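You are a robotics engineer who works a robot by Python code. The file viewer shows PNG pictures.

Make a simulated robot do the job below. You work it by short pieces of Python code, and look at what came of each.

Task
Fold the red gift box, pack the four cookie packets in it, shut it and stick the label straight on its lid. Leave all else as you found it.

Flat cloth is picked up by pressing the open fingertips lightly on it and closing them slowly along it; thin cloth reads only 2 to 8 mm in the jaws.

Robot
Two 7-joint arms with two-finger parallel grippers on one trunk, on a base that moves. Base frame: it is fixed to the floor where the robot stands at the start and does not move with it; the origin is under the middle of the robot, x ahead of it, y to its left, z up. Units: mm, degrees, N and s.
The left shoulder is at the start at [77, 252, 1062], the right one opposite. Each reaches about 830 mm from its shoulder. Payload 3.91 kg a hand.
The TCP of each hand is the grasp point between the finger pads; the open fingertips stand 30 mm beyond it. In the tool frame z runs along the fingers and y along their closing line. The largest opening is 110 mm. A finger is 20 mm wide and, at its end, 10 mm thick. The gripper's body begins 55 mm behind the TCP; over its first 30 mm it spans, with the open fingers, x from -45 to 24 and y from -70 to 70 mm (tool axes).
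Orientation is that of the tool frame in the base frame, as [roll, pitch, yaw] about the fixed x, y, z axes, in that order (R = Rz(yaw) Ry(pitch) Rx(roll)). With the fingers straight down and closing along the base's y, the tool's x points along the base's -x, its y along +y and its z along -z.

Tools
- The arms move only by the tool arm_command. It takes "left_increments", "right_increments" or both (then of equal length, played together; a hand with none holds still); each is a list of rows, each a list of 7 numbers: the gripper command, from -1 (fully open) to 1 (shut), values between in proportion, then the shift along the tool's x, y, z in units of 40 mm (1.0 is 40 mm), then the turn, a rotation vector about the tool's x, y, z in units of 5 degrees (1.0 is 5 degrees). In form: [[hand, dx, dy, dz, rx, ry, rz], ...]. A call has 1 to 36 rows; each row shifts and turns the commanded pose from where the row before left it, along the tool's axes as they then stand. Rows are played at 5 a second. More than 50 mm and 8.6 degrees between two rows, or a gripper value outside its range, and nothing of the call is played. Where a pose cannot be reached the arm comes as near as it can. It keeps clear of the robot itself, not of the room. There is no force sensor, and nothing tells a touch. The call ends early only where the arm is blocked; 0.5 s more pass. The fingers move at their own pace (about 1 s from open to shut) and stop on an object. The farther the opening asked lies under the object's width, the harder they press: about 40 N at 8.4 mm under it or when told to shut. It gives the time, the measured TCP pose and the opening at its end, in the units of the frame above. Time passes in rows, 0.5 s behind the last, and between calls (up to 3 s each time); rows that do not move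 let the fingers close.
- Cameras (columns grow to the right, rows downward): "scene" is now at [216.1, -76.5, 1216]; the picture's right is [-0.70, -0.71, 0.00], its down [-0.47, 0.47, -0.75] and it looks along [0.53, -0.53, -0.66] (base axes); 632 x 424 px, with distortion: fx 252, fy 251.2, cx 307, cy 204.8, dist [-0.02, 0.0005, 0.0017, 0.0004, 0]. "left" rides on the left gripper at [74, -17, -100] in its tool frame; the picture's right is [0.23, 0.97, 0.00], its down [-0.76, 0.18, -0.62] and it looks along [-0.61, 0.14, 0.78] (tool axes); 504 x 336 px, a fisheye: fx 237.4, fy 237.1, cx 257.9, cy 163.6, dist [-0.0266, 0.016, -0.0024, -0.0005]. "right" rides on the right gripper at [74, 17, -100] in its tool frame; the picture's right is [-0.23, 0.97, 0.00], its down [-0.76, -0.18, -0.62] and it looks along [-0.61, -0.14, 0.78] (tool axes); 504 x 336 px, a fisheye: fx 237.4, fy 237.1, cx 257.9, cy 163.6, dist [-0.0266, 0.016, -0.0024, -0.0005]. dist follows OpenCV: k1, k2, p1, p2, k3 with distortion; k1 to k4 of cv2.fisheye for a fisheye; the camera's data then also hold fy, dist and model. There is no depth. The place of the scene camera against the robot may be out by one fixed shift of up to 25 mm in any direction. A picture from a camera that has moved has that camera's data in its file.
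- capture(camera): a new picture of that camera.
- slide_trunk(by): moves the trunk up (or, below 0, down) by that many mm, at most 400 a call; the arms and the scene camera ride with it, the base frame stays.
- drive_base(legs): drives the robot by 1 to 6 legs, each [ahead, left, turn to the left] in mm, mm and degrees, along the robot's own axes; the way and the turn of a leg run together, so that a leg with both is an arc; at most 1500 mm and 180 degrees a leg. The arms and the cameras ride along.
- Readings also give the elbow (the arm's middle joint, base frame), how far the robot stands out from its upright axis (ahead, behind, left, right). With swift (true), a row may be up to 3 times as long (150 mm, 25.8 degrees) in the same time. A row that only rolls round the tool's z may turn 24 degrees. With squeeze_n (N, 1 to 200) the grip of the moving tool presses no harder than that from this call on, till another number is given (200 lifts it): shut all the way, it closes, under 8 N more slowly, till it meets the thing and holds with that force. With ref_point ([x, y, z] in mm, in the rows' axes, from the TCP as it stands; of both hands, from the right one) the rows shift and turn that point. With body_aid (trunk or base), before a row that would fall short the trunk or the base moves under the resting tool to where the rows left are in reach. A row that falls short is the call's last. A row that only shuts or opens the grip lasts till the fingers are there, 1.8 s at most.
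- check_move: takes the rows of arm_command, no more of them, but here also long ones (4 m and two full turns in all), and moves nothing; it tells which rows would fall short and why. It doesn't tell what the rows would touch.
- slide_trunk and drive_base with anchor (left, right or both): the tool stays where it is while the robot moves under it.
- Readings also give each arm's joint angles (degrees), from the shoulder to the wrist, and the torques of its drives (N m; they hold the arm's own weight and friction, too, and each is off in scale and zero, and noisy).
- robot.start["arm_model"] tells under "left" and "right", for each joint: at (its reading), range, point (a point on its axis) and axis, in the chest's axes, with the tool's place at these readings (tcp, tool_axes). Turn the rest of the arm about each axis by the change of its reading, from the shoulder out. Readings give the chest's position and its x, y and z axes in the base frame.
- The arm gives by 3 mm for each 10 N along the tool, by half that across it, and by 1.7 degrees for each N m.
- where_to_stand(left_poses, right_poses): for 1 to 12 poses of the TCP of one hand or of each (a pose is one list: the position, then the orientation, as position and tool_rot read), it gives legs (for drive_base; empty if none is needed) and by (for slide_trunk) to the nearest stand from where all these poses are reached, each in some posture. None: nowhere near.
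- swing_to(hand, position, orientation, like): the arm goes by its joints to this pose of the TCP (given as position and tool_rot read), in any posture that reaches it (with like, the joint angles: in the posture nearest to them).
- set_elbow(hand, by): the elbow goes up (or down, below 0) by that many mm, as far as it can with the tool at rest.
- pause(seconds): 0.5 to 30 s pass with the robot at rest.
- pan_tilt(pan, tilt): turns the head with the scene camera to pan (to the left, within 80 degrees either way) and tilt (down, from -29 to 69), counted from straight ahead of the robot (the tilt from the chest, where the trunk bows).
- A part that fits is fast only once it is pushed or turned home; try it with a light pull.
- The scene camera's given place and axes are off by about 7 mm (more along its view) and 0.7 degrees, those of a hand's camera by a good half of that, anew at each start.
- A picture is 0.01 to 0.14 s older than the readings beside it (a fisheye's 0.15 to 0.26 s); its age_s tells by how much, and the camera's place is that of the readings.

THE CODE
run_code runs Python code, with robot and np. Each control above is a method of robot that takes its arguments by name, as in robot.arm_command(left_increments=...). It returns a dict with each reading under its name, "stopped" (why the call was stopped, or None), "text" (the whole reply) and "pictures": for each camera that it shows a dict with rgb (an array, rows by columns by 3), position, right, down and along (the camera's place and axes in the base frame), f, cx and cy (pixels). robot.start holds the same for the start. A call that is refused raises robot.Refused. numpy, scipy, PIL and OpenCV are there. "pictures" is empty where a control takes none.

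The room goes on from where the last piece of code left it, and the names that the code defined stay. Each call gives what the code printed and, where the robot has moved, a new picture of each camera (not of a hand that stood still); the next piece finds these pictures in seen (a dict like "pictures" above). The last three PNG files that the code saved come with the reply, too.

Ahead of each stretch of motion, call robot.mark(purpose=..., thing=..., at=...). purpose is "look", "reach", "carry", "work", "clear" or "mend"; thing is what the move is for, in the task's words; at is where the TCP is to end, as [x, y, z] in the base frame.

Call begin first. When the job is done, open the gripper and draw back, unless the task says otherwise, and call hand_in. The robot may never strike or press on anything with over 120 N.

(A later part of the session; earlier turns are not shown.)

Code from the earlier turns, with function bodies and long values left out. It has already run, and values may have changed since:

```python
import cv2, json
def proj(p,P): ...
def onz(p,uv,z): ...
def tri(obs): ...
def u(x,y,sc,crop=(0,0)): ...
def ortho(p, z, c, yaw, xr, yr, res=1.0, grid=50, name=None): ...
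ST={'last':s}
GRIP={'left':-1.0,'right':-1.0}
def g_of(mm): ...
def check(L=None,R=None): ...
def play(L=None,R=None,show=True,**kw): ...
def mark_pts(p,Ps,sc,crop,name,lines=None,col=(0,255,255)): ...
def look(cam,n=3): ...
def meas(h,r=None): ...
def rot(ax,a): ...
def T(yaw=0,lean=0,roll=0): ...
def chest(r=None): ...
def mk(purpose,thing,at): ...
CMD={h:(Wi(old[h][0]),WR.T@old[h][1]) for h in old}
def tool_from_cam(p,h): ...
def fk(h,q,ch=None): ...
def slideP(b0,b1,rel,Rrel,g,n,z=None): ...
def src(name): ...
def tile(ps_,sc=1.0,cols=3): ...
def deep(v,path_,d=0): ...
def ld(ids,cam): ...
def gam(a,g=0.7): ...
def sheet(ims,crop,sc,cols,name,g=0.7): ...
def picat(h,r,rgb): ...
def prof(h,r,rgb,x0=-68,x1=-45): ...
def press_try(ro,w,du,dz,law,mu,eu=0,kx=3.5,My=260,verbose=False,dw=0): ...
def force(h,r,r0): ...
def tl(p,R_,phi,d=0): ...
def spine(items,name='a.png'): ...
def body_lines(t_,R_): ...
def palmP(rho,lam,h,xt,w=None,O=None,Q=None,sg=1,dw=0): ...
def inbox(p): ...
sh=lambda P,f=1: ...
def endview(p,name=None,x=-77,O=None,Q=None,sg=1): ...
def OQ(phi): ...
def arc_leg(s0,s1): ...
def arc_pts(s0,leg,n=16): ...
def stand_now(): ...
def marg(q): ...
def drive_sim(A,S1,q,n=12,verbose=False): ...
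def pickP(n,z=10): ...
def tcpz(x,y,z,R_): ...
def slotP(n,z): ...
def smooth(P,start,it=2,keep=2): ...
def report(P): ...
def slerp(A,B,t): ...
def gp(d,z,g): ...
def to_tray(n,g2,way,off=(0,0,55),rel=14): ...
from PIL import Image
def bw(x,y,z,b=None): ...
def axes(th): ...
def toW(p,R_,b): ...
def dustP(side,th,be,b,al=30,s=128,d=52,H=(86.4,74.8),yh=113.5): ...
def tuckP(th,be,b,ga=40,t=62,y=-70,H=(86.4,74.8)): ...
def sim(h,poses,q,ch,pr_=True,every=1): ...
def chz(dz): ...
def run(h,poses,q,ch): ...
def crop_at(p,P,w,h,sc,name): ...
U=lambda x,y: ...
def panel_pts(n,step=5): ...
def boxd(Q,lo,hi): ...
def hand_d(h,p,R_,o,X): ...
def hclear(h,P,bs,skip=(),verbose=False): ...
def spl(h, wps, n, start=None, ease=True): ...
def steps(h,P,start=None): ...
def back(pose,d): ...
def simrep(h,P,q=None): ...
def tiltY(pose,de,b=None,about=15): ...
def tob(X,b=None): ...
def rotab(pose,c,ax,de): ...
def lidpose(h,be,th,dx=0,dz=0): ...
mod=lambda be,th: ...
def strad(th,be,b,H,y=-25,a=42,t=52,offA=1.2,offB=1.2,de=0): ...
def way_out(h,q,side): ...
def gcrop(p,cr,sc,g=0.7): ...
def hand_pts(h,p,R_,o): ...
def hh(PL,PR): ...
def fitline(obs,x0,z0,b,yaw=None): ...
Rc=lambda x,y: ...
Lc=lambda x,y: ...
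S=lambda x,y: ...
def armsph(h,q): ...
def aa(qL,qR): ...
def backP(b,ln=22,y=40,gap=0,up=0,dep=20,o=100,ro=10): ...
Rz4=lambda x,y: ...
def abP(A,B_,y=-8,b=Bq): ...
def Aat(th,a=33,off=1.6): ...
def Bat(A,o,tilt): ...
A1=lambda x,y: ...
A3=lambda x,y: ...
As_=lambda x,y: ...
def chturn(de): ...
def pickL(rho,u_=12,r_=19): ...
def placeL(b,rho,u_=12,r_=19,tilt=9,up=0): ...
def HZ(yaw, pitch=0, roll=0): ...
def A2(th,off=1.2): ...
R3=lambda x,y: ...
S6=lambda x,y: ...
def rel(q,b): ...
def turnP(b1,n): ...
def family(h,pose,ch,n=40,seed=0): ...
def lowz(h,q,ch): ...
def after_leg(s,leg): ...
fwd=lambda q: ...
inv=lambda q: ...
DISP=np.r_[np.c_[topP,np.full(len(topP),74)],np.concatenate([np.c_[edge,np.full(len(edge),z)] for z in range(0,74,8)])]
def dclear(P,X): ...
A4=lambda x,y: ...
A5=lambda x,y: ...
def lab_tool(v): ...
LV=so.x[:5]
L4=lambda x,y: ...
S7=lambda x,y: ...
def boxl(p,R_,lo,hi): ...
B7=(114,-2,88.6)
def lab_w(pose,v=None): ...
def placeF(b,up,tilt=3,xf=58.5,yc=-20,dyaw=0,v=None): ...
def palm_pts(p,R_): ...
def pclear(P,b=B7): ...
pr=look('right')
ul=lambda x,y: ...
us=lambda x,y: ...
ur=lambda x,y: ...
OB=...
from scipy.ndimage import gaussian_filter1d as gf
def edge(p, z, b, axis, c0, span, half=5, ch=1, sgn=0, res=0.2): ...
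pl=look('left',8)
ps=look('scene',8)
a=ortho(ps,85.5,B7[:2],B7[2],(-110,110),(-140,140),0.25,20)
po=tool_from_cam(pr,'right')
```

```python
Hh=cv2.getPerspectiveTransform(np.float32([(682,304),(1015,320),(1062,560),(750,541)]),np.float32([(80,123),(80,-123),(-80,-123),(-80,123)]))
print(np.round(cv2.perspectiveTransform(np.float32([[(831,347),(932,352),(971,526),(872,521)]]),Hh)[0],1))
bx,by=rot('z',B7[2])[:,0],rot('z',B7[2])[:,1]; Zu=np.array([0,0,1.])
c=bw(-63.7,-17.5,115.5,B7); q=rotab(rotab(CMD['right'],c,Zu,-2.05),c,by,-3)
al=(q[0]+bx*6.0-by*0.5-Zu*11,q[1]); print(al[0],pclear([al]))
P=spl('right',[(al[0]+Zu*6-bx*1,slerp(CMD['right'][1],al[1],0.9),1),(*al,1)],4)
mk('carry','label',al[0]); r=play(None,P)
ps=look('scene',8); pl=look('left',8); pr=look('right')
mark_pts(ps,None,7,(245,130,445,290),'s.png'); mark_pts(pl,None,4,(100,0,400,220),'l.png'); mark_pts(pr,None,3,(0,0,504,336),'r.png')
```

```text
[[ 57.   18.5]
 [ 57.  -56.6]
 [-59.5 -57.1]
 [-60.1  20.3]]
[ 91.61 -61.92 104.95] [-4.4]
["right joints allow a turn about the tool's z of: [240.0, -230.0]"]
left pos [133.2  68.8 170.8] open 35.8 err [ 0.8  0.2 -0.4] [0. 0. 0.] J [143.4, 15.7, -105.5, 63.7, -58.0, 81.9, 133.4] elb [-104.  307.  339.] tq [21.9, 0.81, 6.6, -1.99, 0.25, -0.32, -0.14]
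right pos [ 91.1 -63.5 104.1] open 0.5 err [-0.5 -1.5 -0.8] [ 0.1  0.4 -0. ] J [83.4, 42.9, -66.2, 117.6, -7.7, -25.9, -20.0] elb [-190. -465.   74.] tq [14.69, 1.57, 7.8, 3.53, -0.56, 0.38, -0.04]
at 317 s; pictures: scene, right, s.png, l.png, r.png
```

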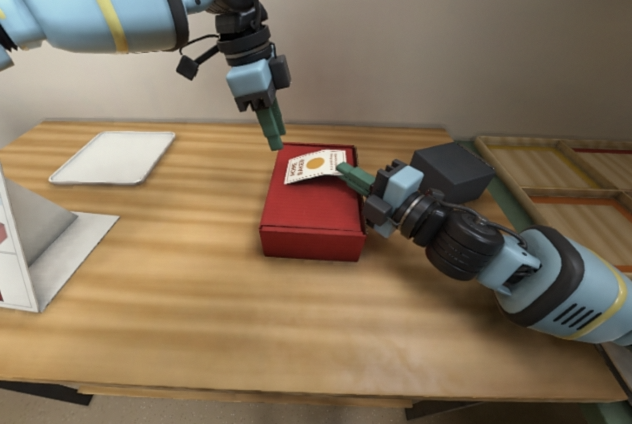

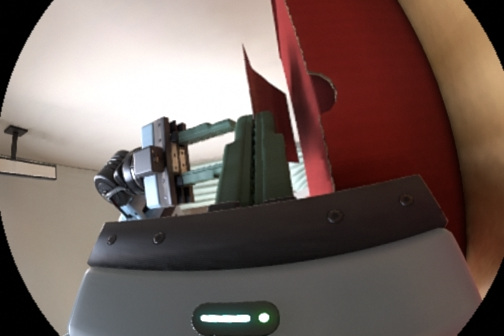

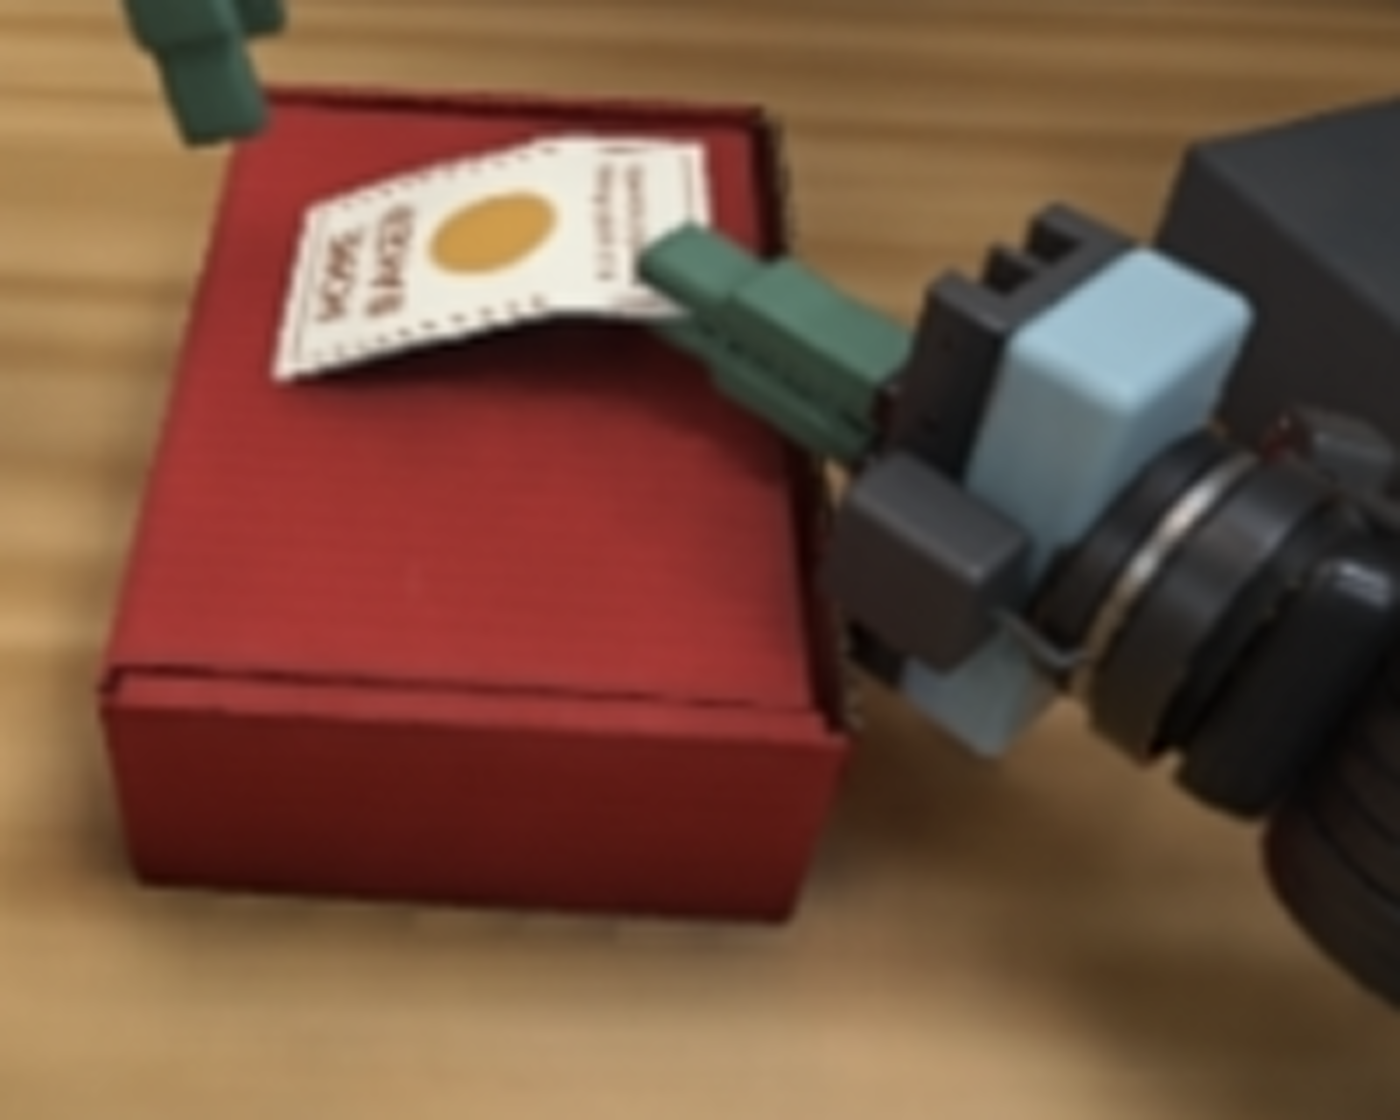

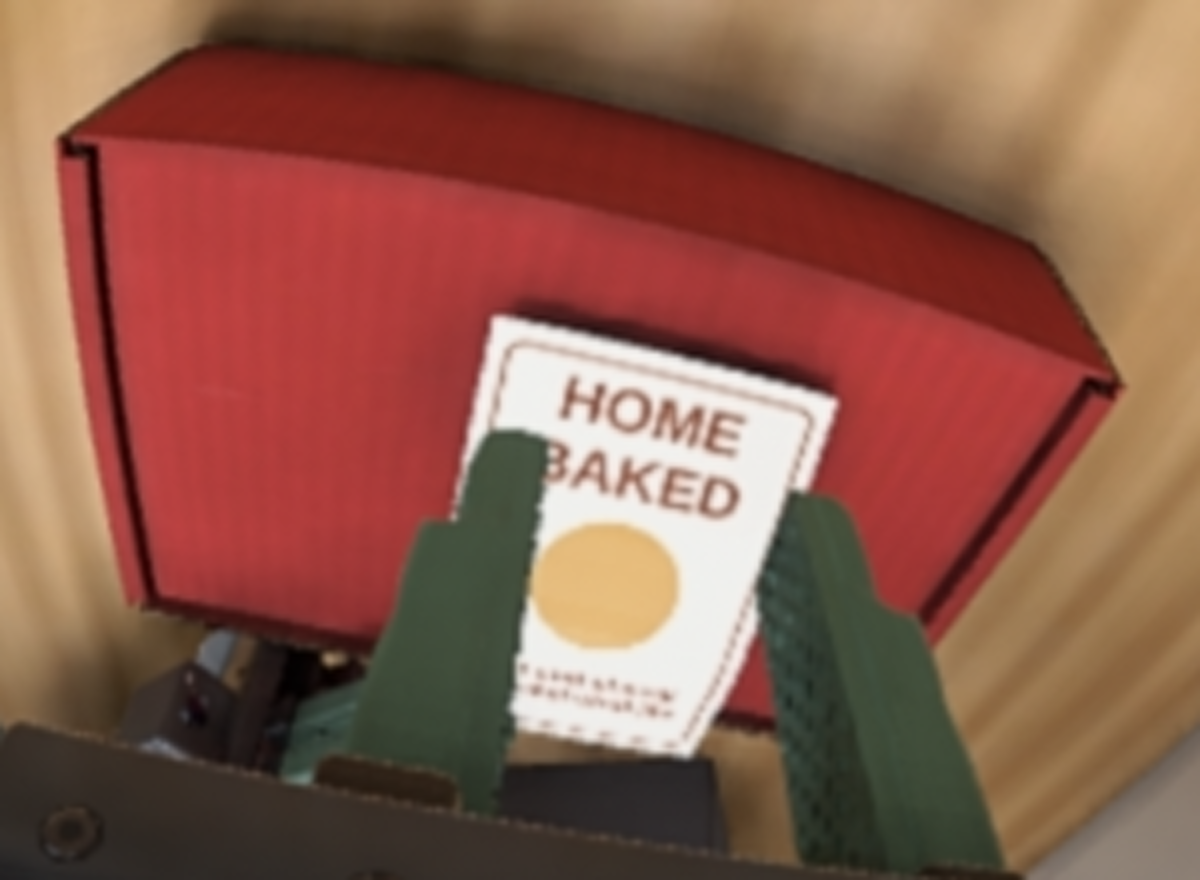

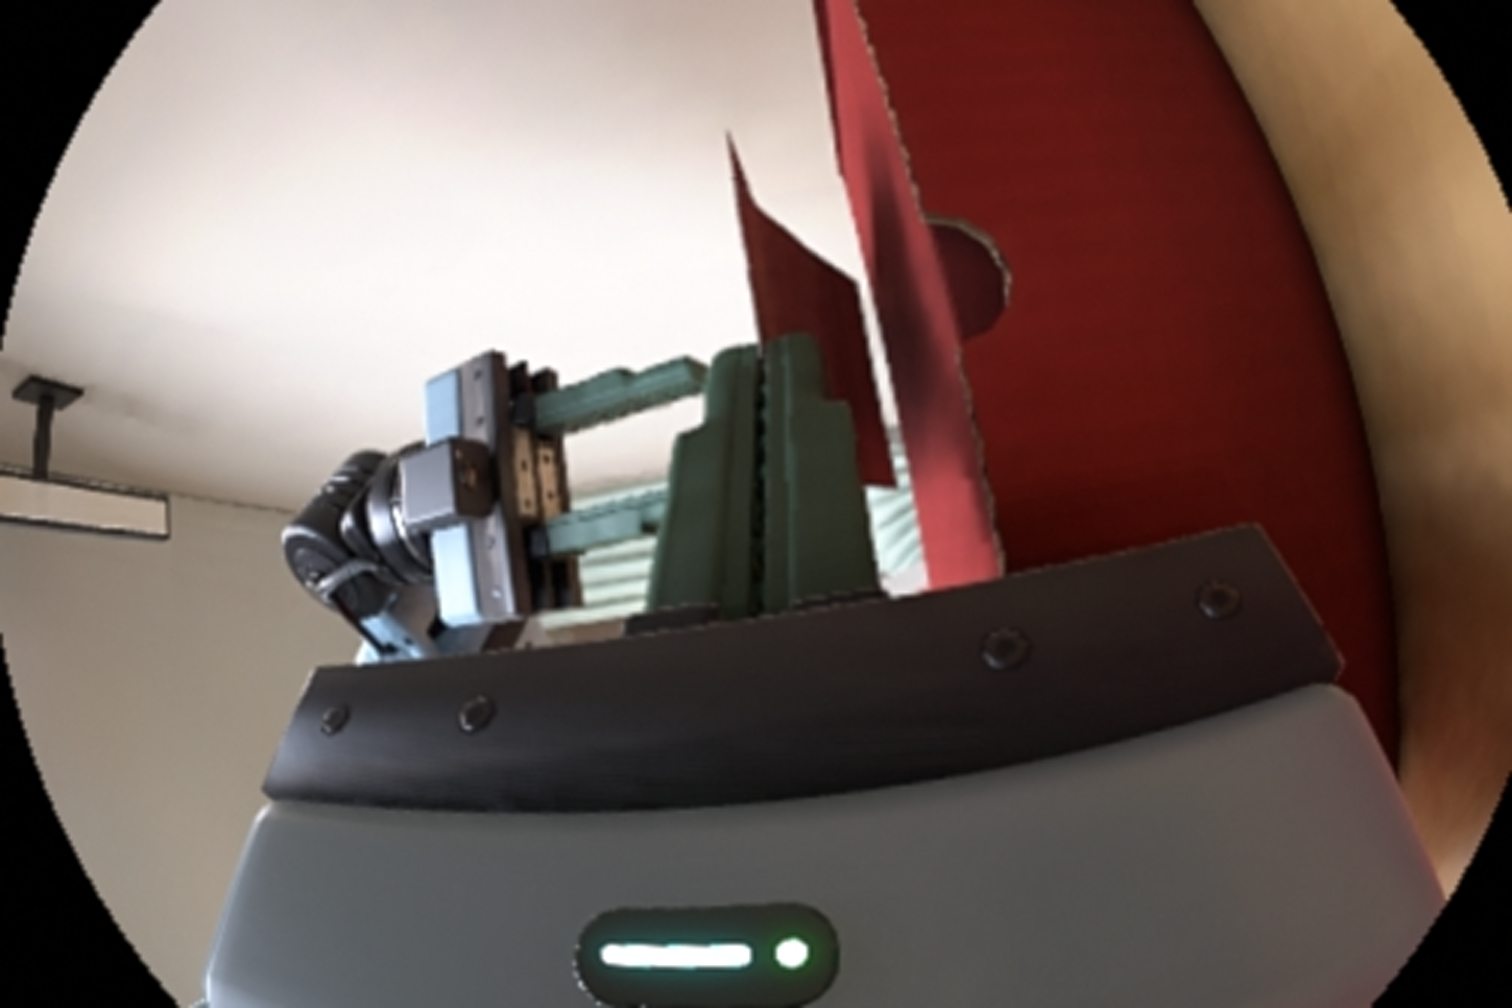

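```python
OB=dict(TL=[(pl,ul(492,315)),(ps,us(275,380)),(pr,ur(895,486))],TR=[(pl,ul(837,399)),(ps,us(309,211)),(pr,ur(856,284))],BR=[(pl,ul(690,757)),(ps,us(703,146)),(pr,ur(728,131))],HR=[(ps,us(555,139)),(pr,ur(756,205))])
for k,o in OB.items():
    X,e=tri(o); print(k,np.round(tob(X,B7),1),e)
print('L back',edge(pl,75.3,B7,0,83,(-105,105),4,0,-1))
print('L left gap',edge(pl,74,B7,1,114.5,(-60,70),3,0,-1)); print('L right gap',edge(pl,74.5,B7,1,-112,(0,70),3,0,1))
print('L label far',edge(pl,81,B7,0,56,(-52,17),5,1,-1))
print('S back',edge(ps,75.3,B7,0,79,(-100,105),6,1,1))
print('S label far',edge(ps,81,B7,0,55,(-52,14),6,2,-1))
print('palm corner',np.round(tob(onz(ps,us(845,655),46.5),B7),1))
a=ortho(pl,80,B7[:2],B7[2],(-110,110),(-140,140),0.25,20); Image.fromarray(a).save('a.png')
```

```text
TL [53.7 17.6 78.8] [array([1.9, 1.8]), array([-0.4, -1.1]), array([2.5, 2.6])]
TR [ 52.4 -58.6  77.6] [array([-0. ,  1.3]), array([-0.2, -1. ]), array([2.4, 0.9])]
BR [-58.4 -57.  103.1] [array([0.2, 0. ]), array([ 0.1, -0. ]), array([0.1, 0.4])]
HR [-17.8 -59.5 103.1] [array([ 0.2, -0.5]), array([1.2, 0.5])]
L back {'pos': 82.9, 'yaw': -0.78, 'rms': 0.08}
L left gap {'pos': 113.7, 'yaw': -0.39, 'rms': 0.1}
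L right gap {'pos': -110.8, 'yaw': -1.31, 'rms': 0.09}
L label far {'pos': 56.5, 'yaw': -0.64, 'rms': 0.09}
S back {'pos': 79.6, 'yaw': -0.58, 'rms': 0.18}
S label far {'pos': 52.3, 'yaw': -1.35, 'rms': 0.18}
palm corner [-92.1  77.   46.5]
at 317 s; pictures: a.png
```

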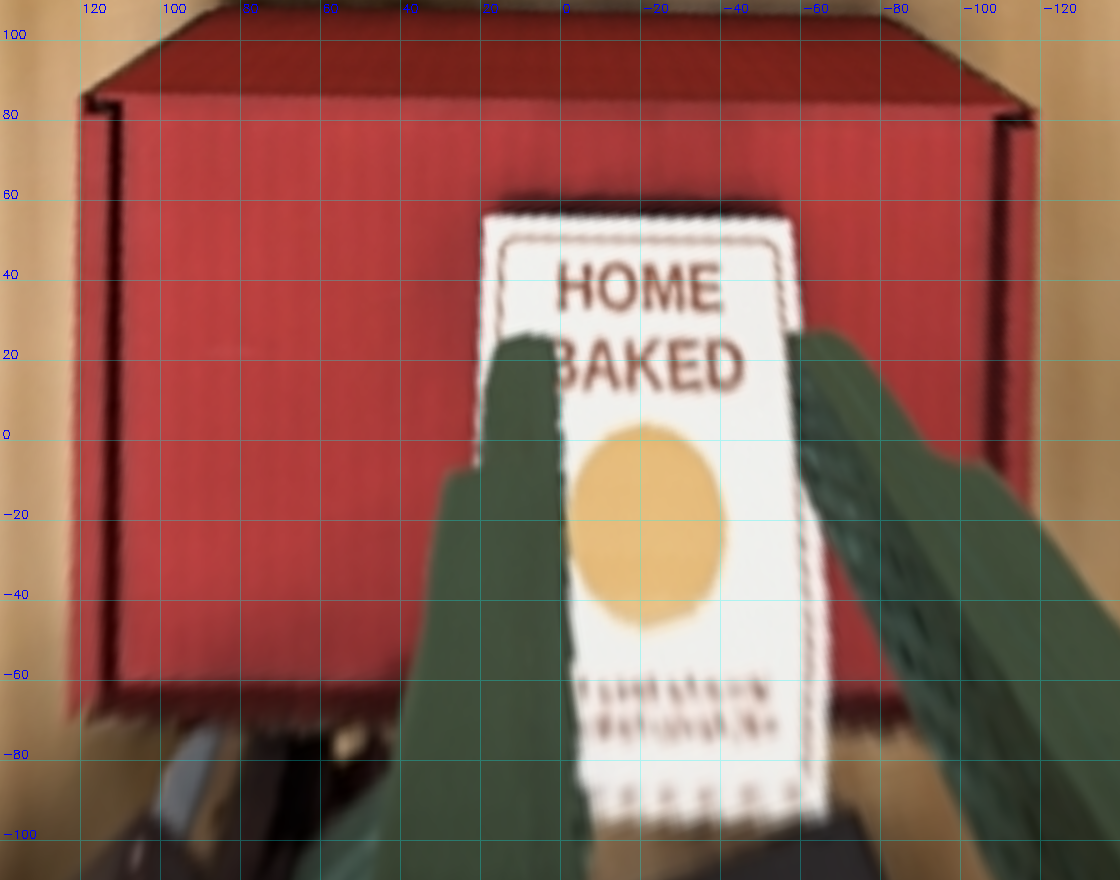

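```python
B8=(114,-2,88.1); bx,by=rot('z',B8[2])[:,0],rot('z',B8[2])[:,1]
RL=T(268.1,13); gL=GRIP['left']
def tipL(x,z,R_=None,y=-20): R_=RL if R_ is None else R_; return (bw(x,y,z,B8)-30*R_[:,2],R_,gL)
r0=ST['last']; p0,Rr=CMD['right']
PR=[(p0+bx*0.3-Zu*2.5,Rr,1),(p0+bx*0.6-Zu*5,Rr,1),(p0+bx*0.7-Zu*7,Rr,1)]
PL=spl('left',[tipL(36,92)],4)+[tipL(35,85),tipL(35,80),tipL(35,76.5),tipL(35,74)]
print(hh(PL,PR)); o=simrep('left',PL); print(check(PL,PR)['text'])
mk('work','label',PL[-1][0]); r=play(PL,PR); r_pin=r
print('F left',np.round(force('left',r,r0),1),'F right',np.round(force('right',r,r0),1))
ps=look('scene',4); pl=look('left',4); pr=look('right')
mark_pts(ps,None,7,(245,130,445,290),'s.png'); mark_pts(pl,None,3,(0,0,504,300),'l.png'); mark_pts(pr,None,5,(180,0,400,220),'r.png')
```

```text
[83. 72. 63. 58. 57. 57. 58. 58.]
left 8 steps [18.   0.4] err 0.0 marg 27 leaf 90 minJ6 75 end [ 138.   12. -108.   64.  -61.   75.  134.]
every row is in reach
["left joints allow a turn about the tool's z of: [310.0, -40.0]", "right joints allow a turn about the tool's z of: [240.0, -230.0]"]
left pos [136.6  39.5 107.3] open 35.9 err [1.2 0.4 4.1] [-0.3 -0.1 -0.2] J [137.5, 12.3, -106.9, 63.5, -60.8, 75.8, 133.7] elb [-90. 293. 306.] tq [18.51, 1.5, 3.54, -1.38, -0.4, 0.23, -0.09]
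right pos [ 90.8 -63.1  97.6] open 0.9 err [-0.9 -1.9 -0.3] [-0.1  0.3  0.2] J [82.4, 42.6, -66.0, 117.0, -8.6, -25.3, -20.0] elb [-191. -465.   69.] tq [16.02, 3.06, 8.32, 3.37, -0.54, 0.33, -0.08]
F left [ 0.1  2.6 -6.8] F right [-1.3 -3.2  1.6]
at 318 s; pictures: scene, right, left, s.png, l.png, r.png
```

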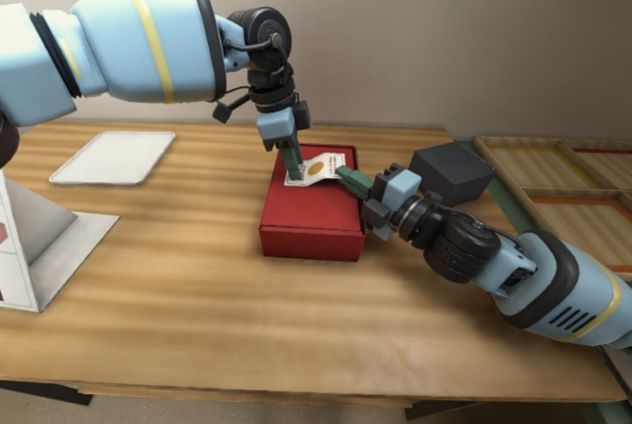

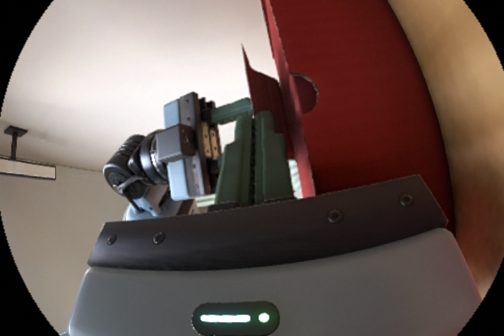

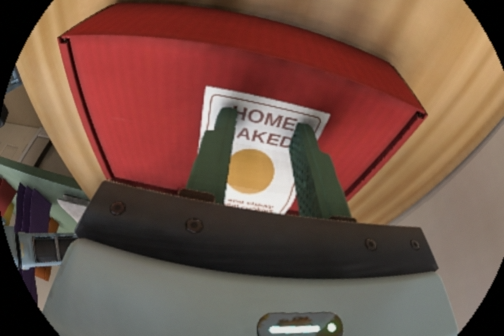

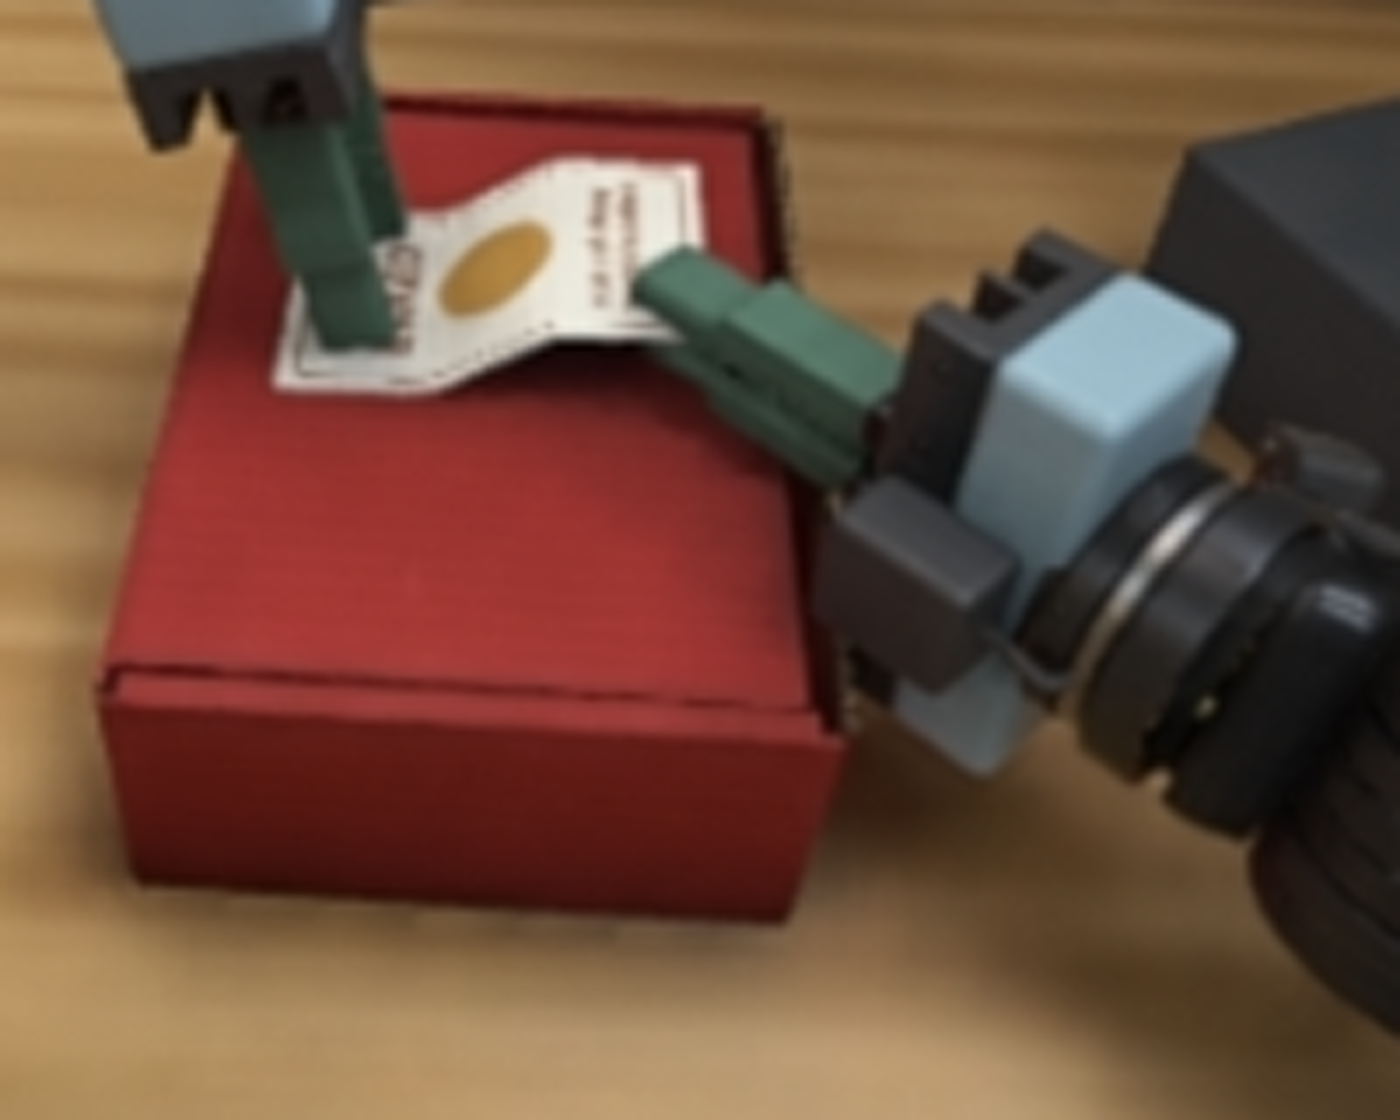

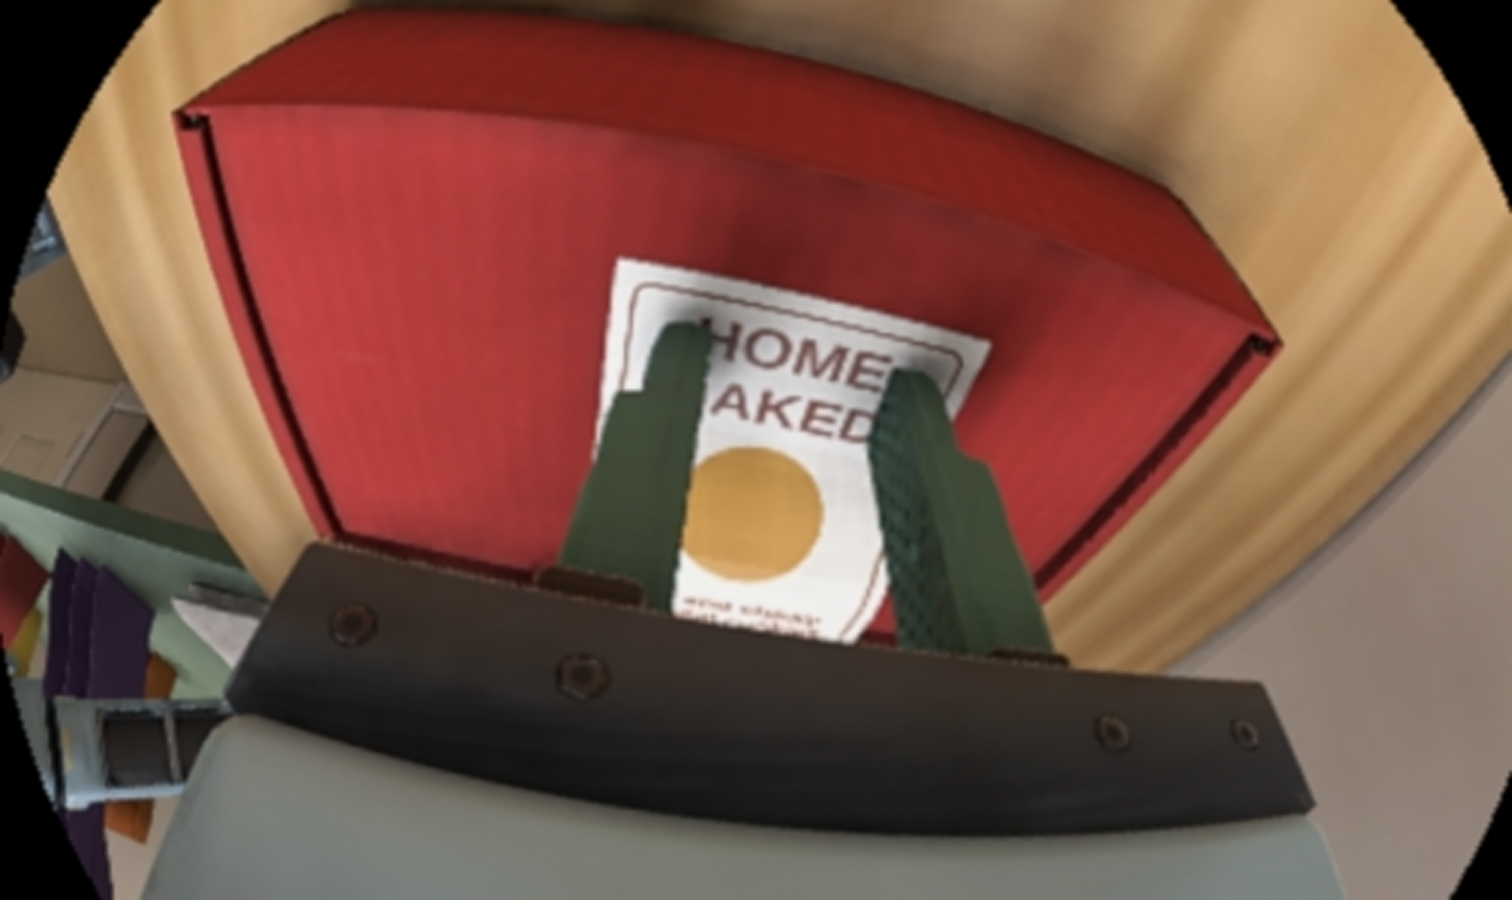

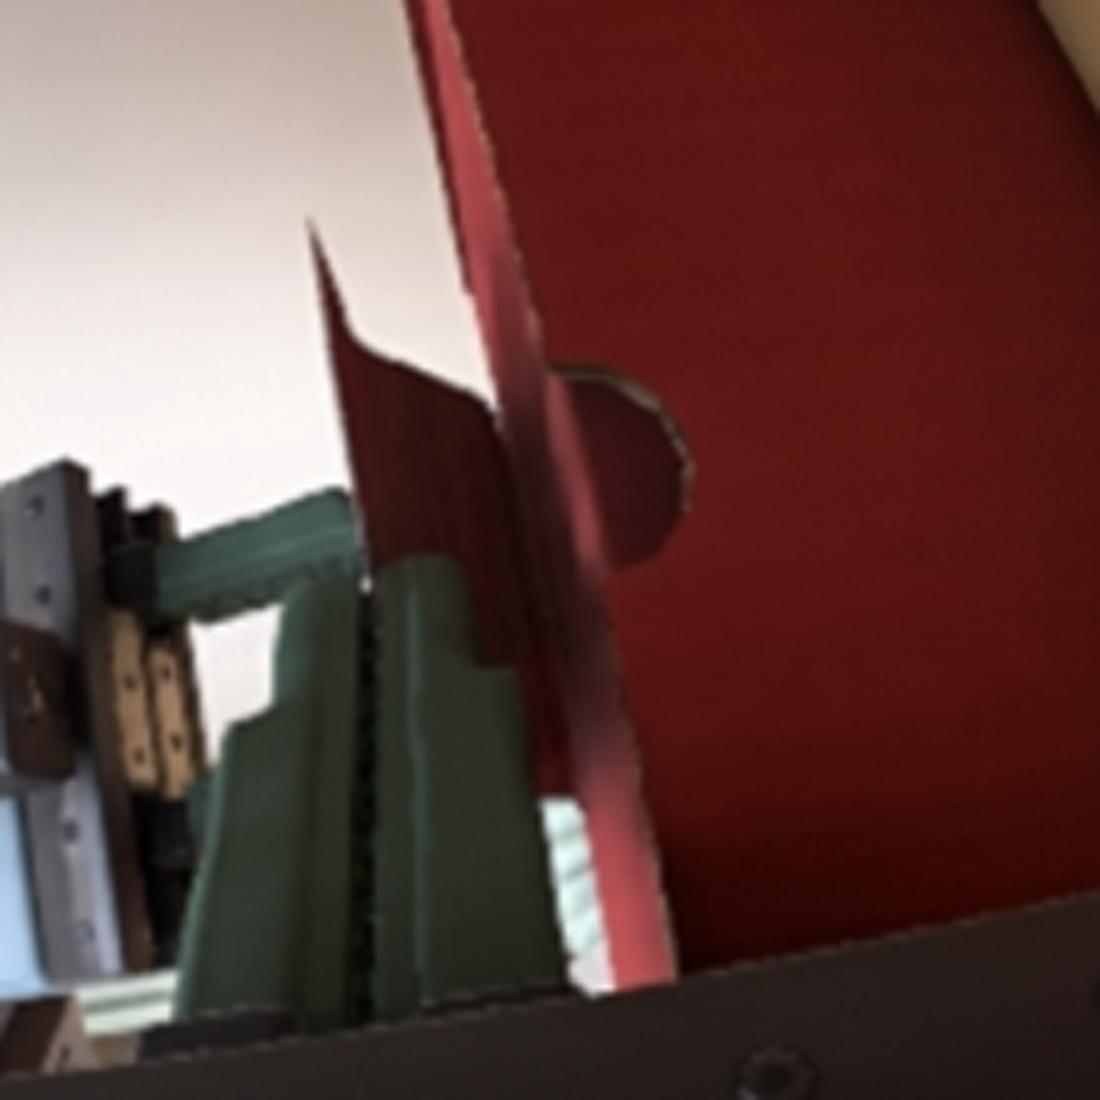

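```python
print('L back',edge(pl,75.3,B7,0,82,(-105,105),5,0,-1)); print('L label far',edge(pl,75.3,B7,0,55,(-52,14),5,1,-1))
p0,Rr=CMD['right']; g9=g_of(9)
a1=(p0+Zu*0.5,Rr,g9)
PR=[a1]+[(p0-Rr[:,2]*d+Zu*z,Rr,g9) for d,z in((8,1),(22,1.5),(40,3))]
endR=(np.array([40,-205,185.]),HZ(48,12),g_of(40))
PR+=spl('right',[(p0-Rr[:,2]*68+Zu*22+[4,-12,0],HZ(44,3),g_of(20)),endR],6,start=PR[-1],ease=False)
o=simrep('right',PR); print(pclear(PR)); print(dclear(PR,DISP)); print(check(None,PR)['text'])
print([np.round(fk('right',k[0],chest())[2][3]).tolist() for k in o])
```

```text
L back {'pos': 83.6, 'yaw': -1.52, 'rms': 1.96}
L label far {'pos': 58.6, 'yaw': -0.83, 'rms': 0.06}
right 10 steps [25.8  2.3] err 0.0 marg 13 leaf 413 minJ6 10 end [ 134.   75. -104.  129.   55.  -10.  -53.]
[-5.1, 0.5, 7.5, 9.0, 21.5, 39.6, 59.2, 81.6, 105.5, 130.5]
[61, 60, 61, 64, 69, 75, 84, 98, 108, 110]
every row is in reach
[[-191.0, -462.0, 67.0], [-196.0, -468.0, 68.0], [-205.0, -478.0, 69.0], [-218.0, -491.0, 72.0], [-228.0, -513.0, 96.0], [-237.0, -531.0, 123.0], [-247.0, -546.0, 152.0], [-259.0, -559.0, 182.0], [-273.0, -568.0, 212.0], [-288.0, -574.0, 244.0]]
at 318 s; pictures: scene
```

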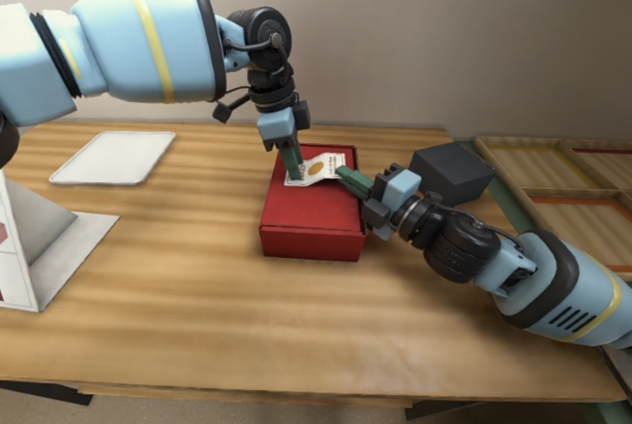

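```python
PR=[a1]+[(p0-Rr[:,2]*d+Zu*z,Rr,g9) for d,z in((6,1),(18,1.5),(34,3),(48,8))]
mk('clear','label',PR[-1][0]); r=play(None,PR)
ps=look('scene',4); pl=look('left',4); pr=look('right')
mark_pts(ps,None,7,(245,130,445,290),'s.png'); mark_pts(pl,None,3,(0,0,504,300),'l.png'); mark_pts(pr,None,5,(180,0,400,220),'r.png')
```

```text
["right joints allow a turn about the tool's z of: [260.0, -230.0]"]
left pos [135.6  39.7 106.5] open 35.8 err [0.2 0.7 3.3] [-0.3 -0.1 -0.2] J [137.4, 12.4, -106.9, 63.6, -60.8, 75.7, 133.7] elb [-92. 288. 307.] tq [20.2, 1.1, 4.53, -1.23, -0.12, 0.05, -0.17]
right pos [ 55.4 -95.8 106.4] open 9.9 err [-1.2 -1.8  0.4] [-0.  -0.1  0.2] J [78.5, 50.4, -63.2, 125.8, -9.3, -25.9, -18.8] elb [-221. -500.   78.] tq [13.54, 3.14, 7.18, 2.78, -0.55, 0.39, -0.05]
at 320 s; pictures: scene, right, s.png, l.png, r.png
```

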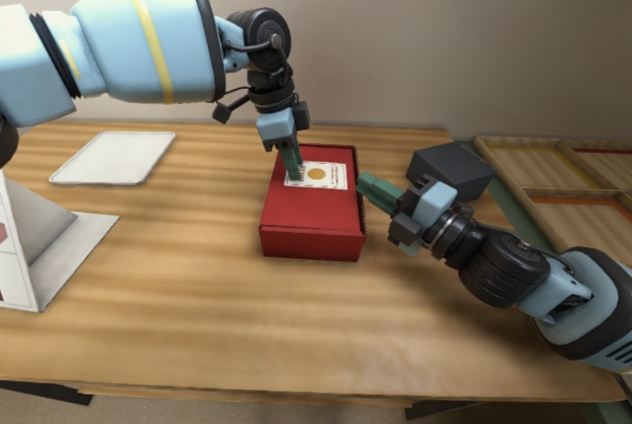

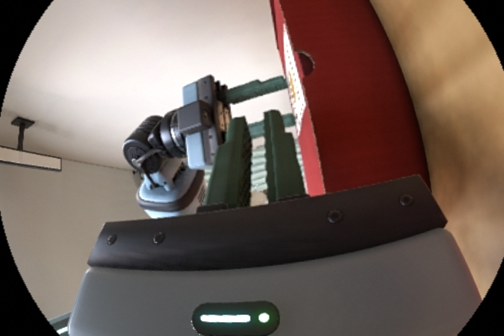

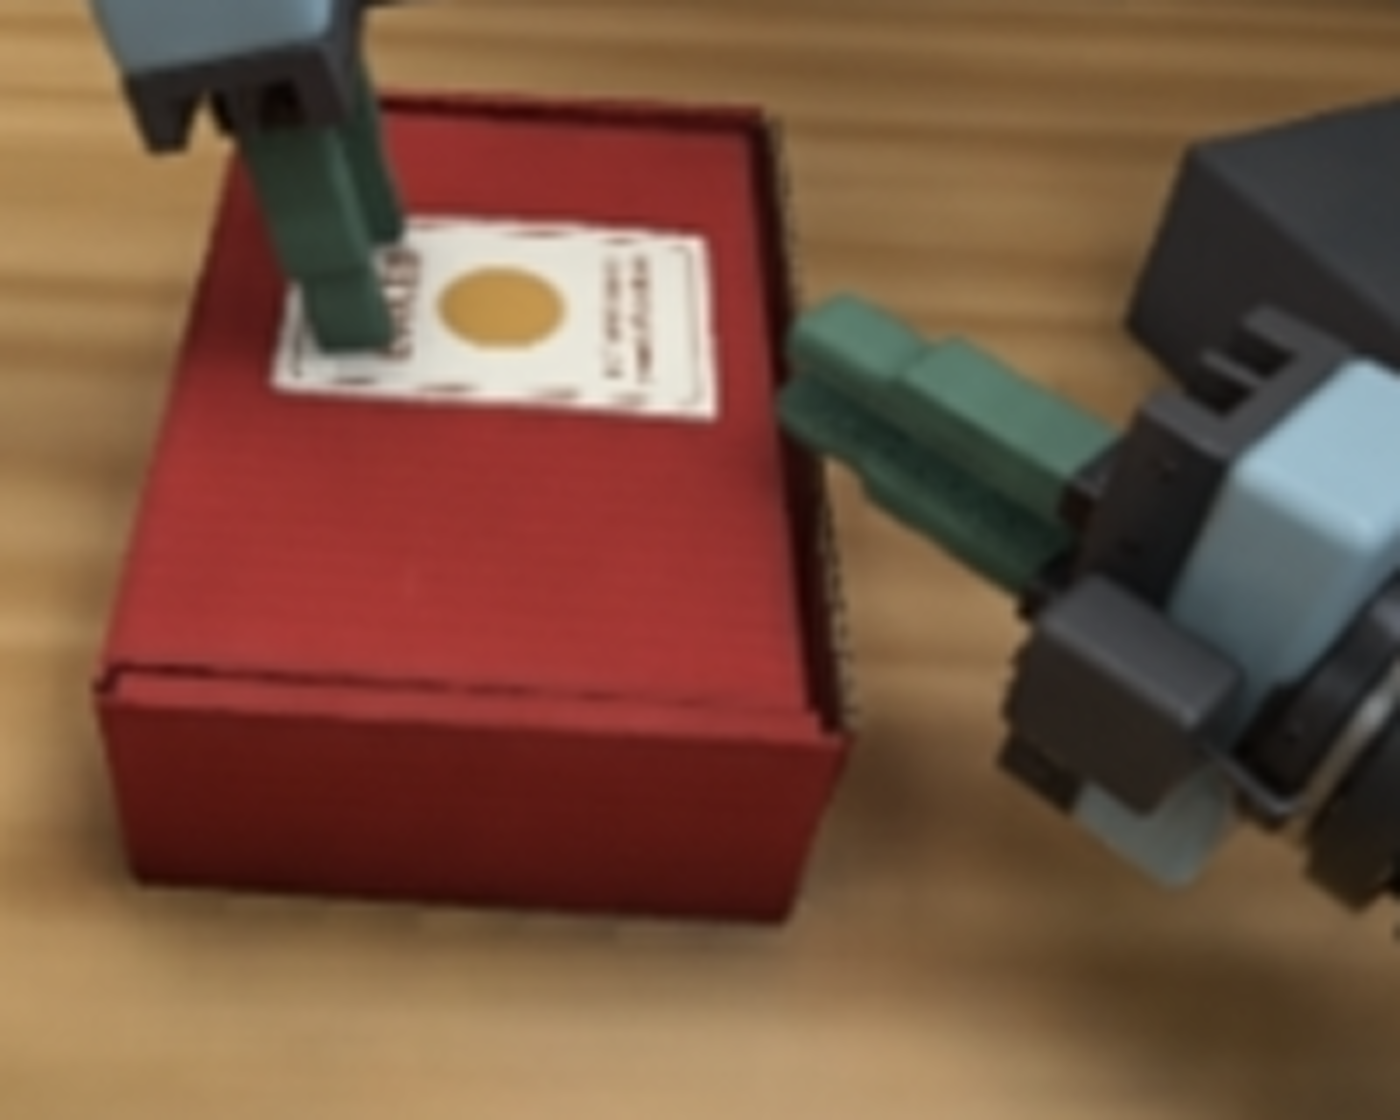

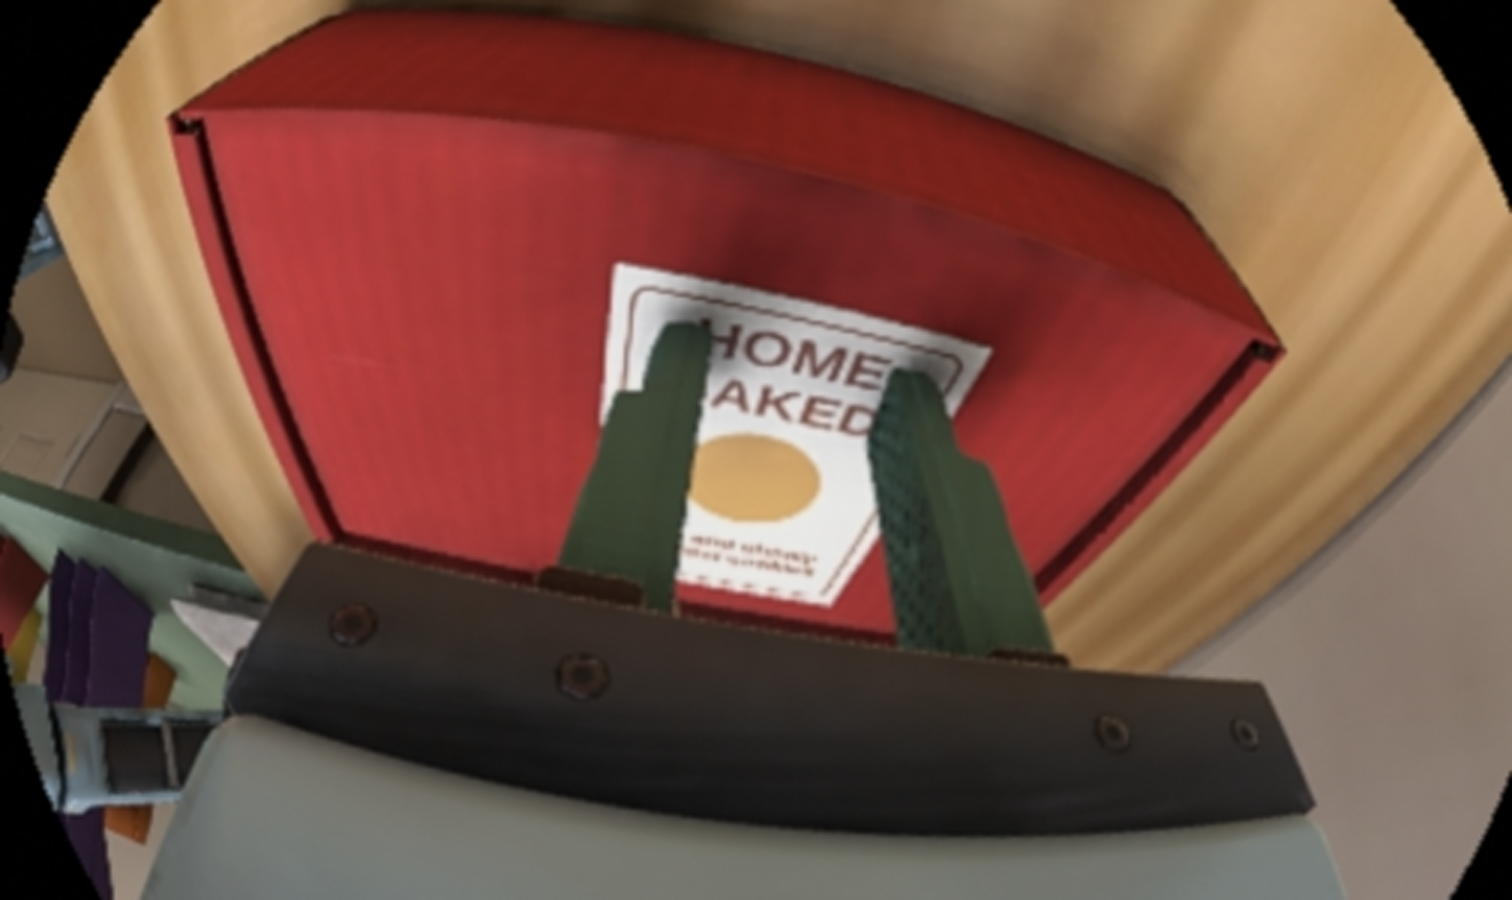

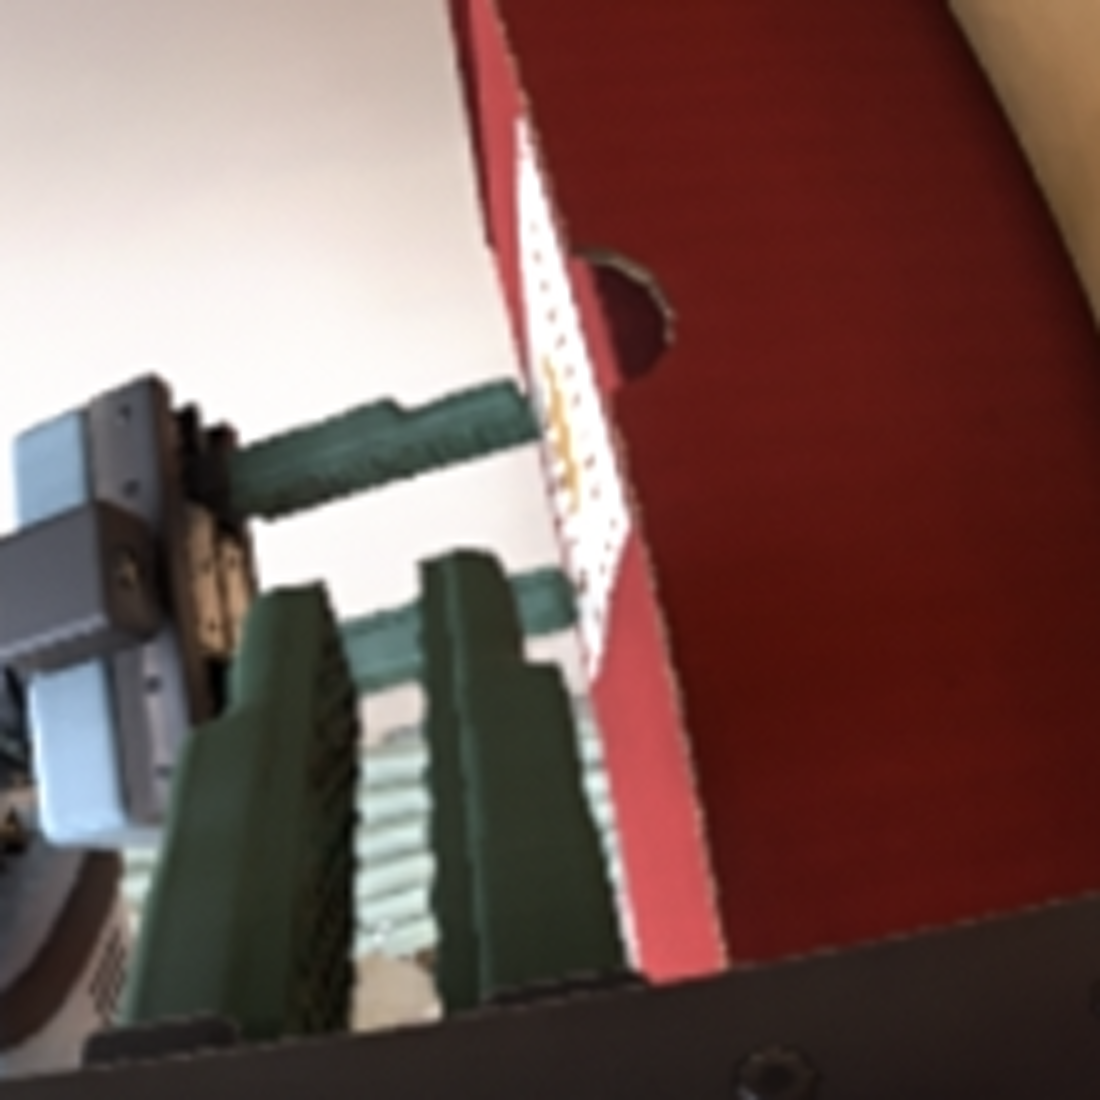

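```python
for k,uv in dict(TL=(271,386),BL=(718,419),BR=(706,236)).items(): print(k,np.round(tob(onz(ps,us(*uv),{'TL':74.5}.get(k,72)),B8),1))
for k,uv in dict(bl=(120,664),fl=(806,706),fr=(748,137)).items(): print(k,np.round(tob(onz(ps,us(*uv),{'bl':75}.get(k,71.5)),B8),1))
for e in[(np.array([40,-205,185.]),HZ(30,20)),(np.array([30,-215,190.]),HZ(20,25)),(np.array([50,-200,180.]),HZ(35,10)),(np.array([30,-230,200.]),HZ(15,30))]:
    p0,Rr=CMD['right']; PR=spl('right',[(p0+[-6,-30,30],slerp(Rr,e[1],0.25),g_of(25)),(*e,g_of(70))],9)
    o=simrep('right',PR); print(pclear(PR),min(dclear(PR,DISP)),np.round(fk('right',o[-1][0],chest())[2][3]))
```

```text
TL [54.1 18.6 74.5]
BL [-61.5  20.6  72. ]
BR [-62.1 -58.3  72. ]
bl [ 75.6 114.4  75. ]
fl [-76.1 113.3  71.5]
fr [ -77.7 -111.6   71.5]
right 9 steps [17.7  3.1] err 0.0 marg 7 leaf 453 minJ6 28 end [110.  70. -71. 137.  40. -46. -34.]
[22.5, 37.5, 51.9, 64.8, 78.9, 93.6, 108.6, 123.7, 132.0] 70 [-261. -562.  206.]
right 9 steps [20.9  4.1] err 0.0 marg 4 leaf 455 minJ6 30 end [110.  67. -66. 140.  42. -64. -28.]
[24.5, 42.8, 57.5, 73.0, 89.1, 105.2, 121.0, 136.3, 144.4] 73 [-245. -554.  205.]
right 9 steps [16.3  1.7] err 0.0 marg 10 leaf 453 minJ6 27 end [101.  71. -70. 134.  24. -31. -27.]
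[21.8, 35.2, 49.4, 61.9, 74.9, 88.7, 103.0, 117.6, 125.8] 70 [-271. -565.  189.]
right 9 steps [20.9  5. ] err 0.0 marg 5 leaf 454 minJ6 31 end [113.  65. -65. 138.  49. -72. -29.]
[24.1, 42.4, 57.9, 75.1, 93.5, 112.6, 132.0, 151.8, 162.8] 74 [-237. -550.  215.]
at 320 s; pictures: none, as the robot has not moved
```

```python
p0,Rr=CMD['right']; e=(np.array([75,-225,185.]),HZ(42,6))
PR=spl('right',[(p0+[0,-30,32],slerp(Rr,e[1],0.25),g_of(25)),(*e,g_of(70))],7)
PL=[tipL(35,81),tipL(26,88),tipL(4,88),tipL(-9,83),tipL(-10,77),tipL(-10,73),tipL(-10,71),tipL(-10,71)]
o=simrep('right',PR); simrep('left',PL); print(pclear(PR),min(dclear(PR,DISP)),hh(PL,PR)); t=check(PL,PR)['text']; print(t)
if 'every row' in t:
    mk('work','label',PL[-1][0]); r=play(PL,PR); print('F left',np.round(force('left',r,r0),1))
    ps=look('scene',4); mark_pts(ps,None,7,(245,130,445,290),'s.png')
```

```text
right 7 steps [26.5  1. ] err 0.0 marg 15 leaf 457 minJ6 11 end [111.  74. -82. 124.  29. -11. -32.]
left 8 steps [22.  0.] err 0.0 marg 29 leaf 91 minJ6 75 end [ 136.    6. -107.   59.  -61.   75.  136.]
[27.5, 49.9, 69.6, 90.1, 111.8, 134.1, 146.5] 67 [ 95.  98.  93. 101. 125. 150. 165. 165.]
every row is in reach
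["left joints allow a turn about the tool's z of: [310.0, -40.0]", "right joints allow a turn about the tool's z of: [300.0, -230.0]"]
left pos [134.5  -5.8 103.5] open 35.8 err [0.7 0.1 3.3] [-0.3  0.  -0.2] J [136.5, 5.7, -106.2, 58.2, -60.7, 76.0, 135.4] elb [-86. 250. 303.] tq [18.31, 0.4, 3.94, -1.62, -0.01, -0.22, -0.19]
right pos [  74.2 -225.5  184.1] open 69.8 err [-0.8 -0.5 -0.9] [0.  0.1 0.3] J [110.6, 73.9, -81.5, 124.3, 30.0, -10.5, -33.4] elb [-281. -572.  204.] tq [12.21, 2.43, 8.36, 0.51, -0.17, 0.45, -0.04]
F left [ 0.9 -0.  -7.2]
at 323 s; pictures: scene, right, left, s.png
```

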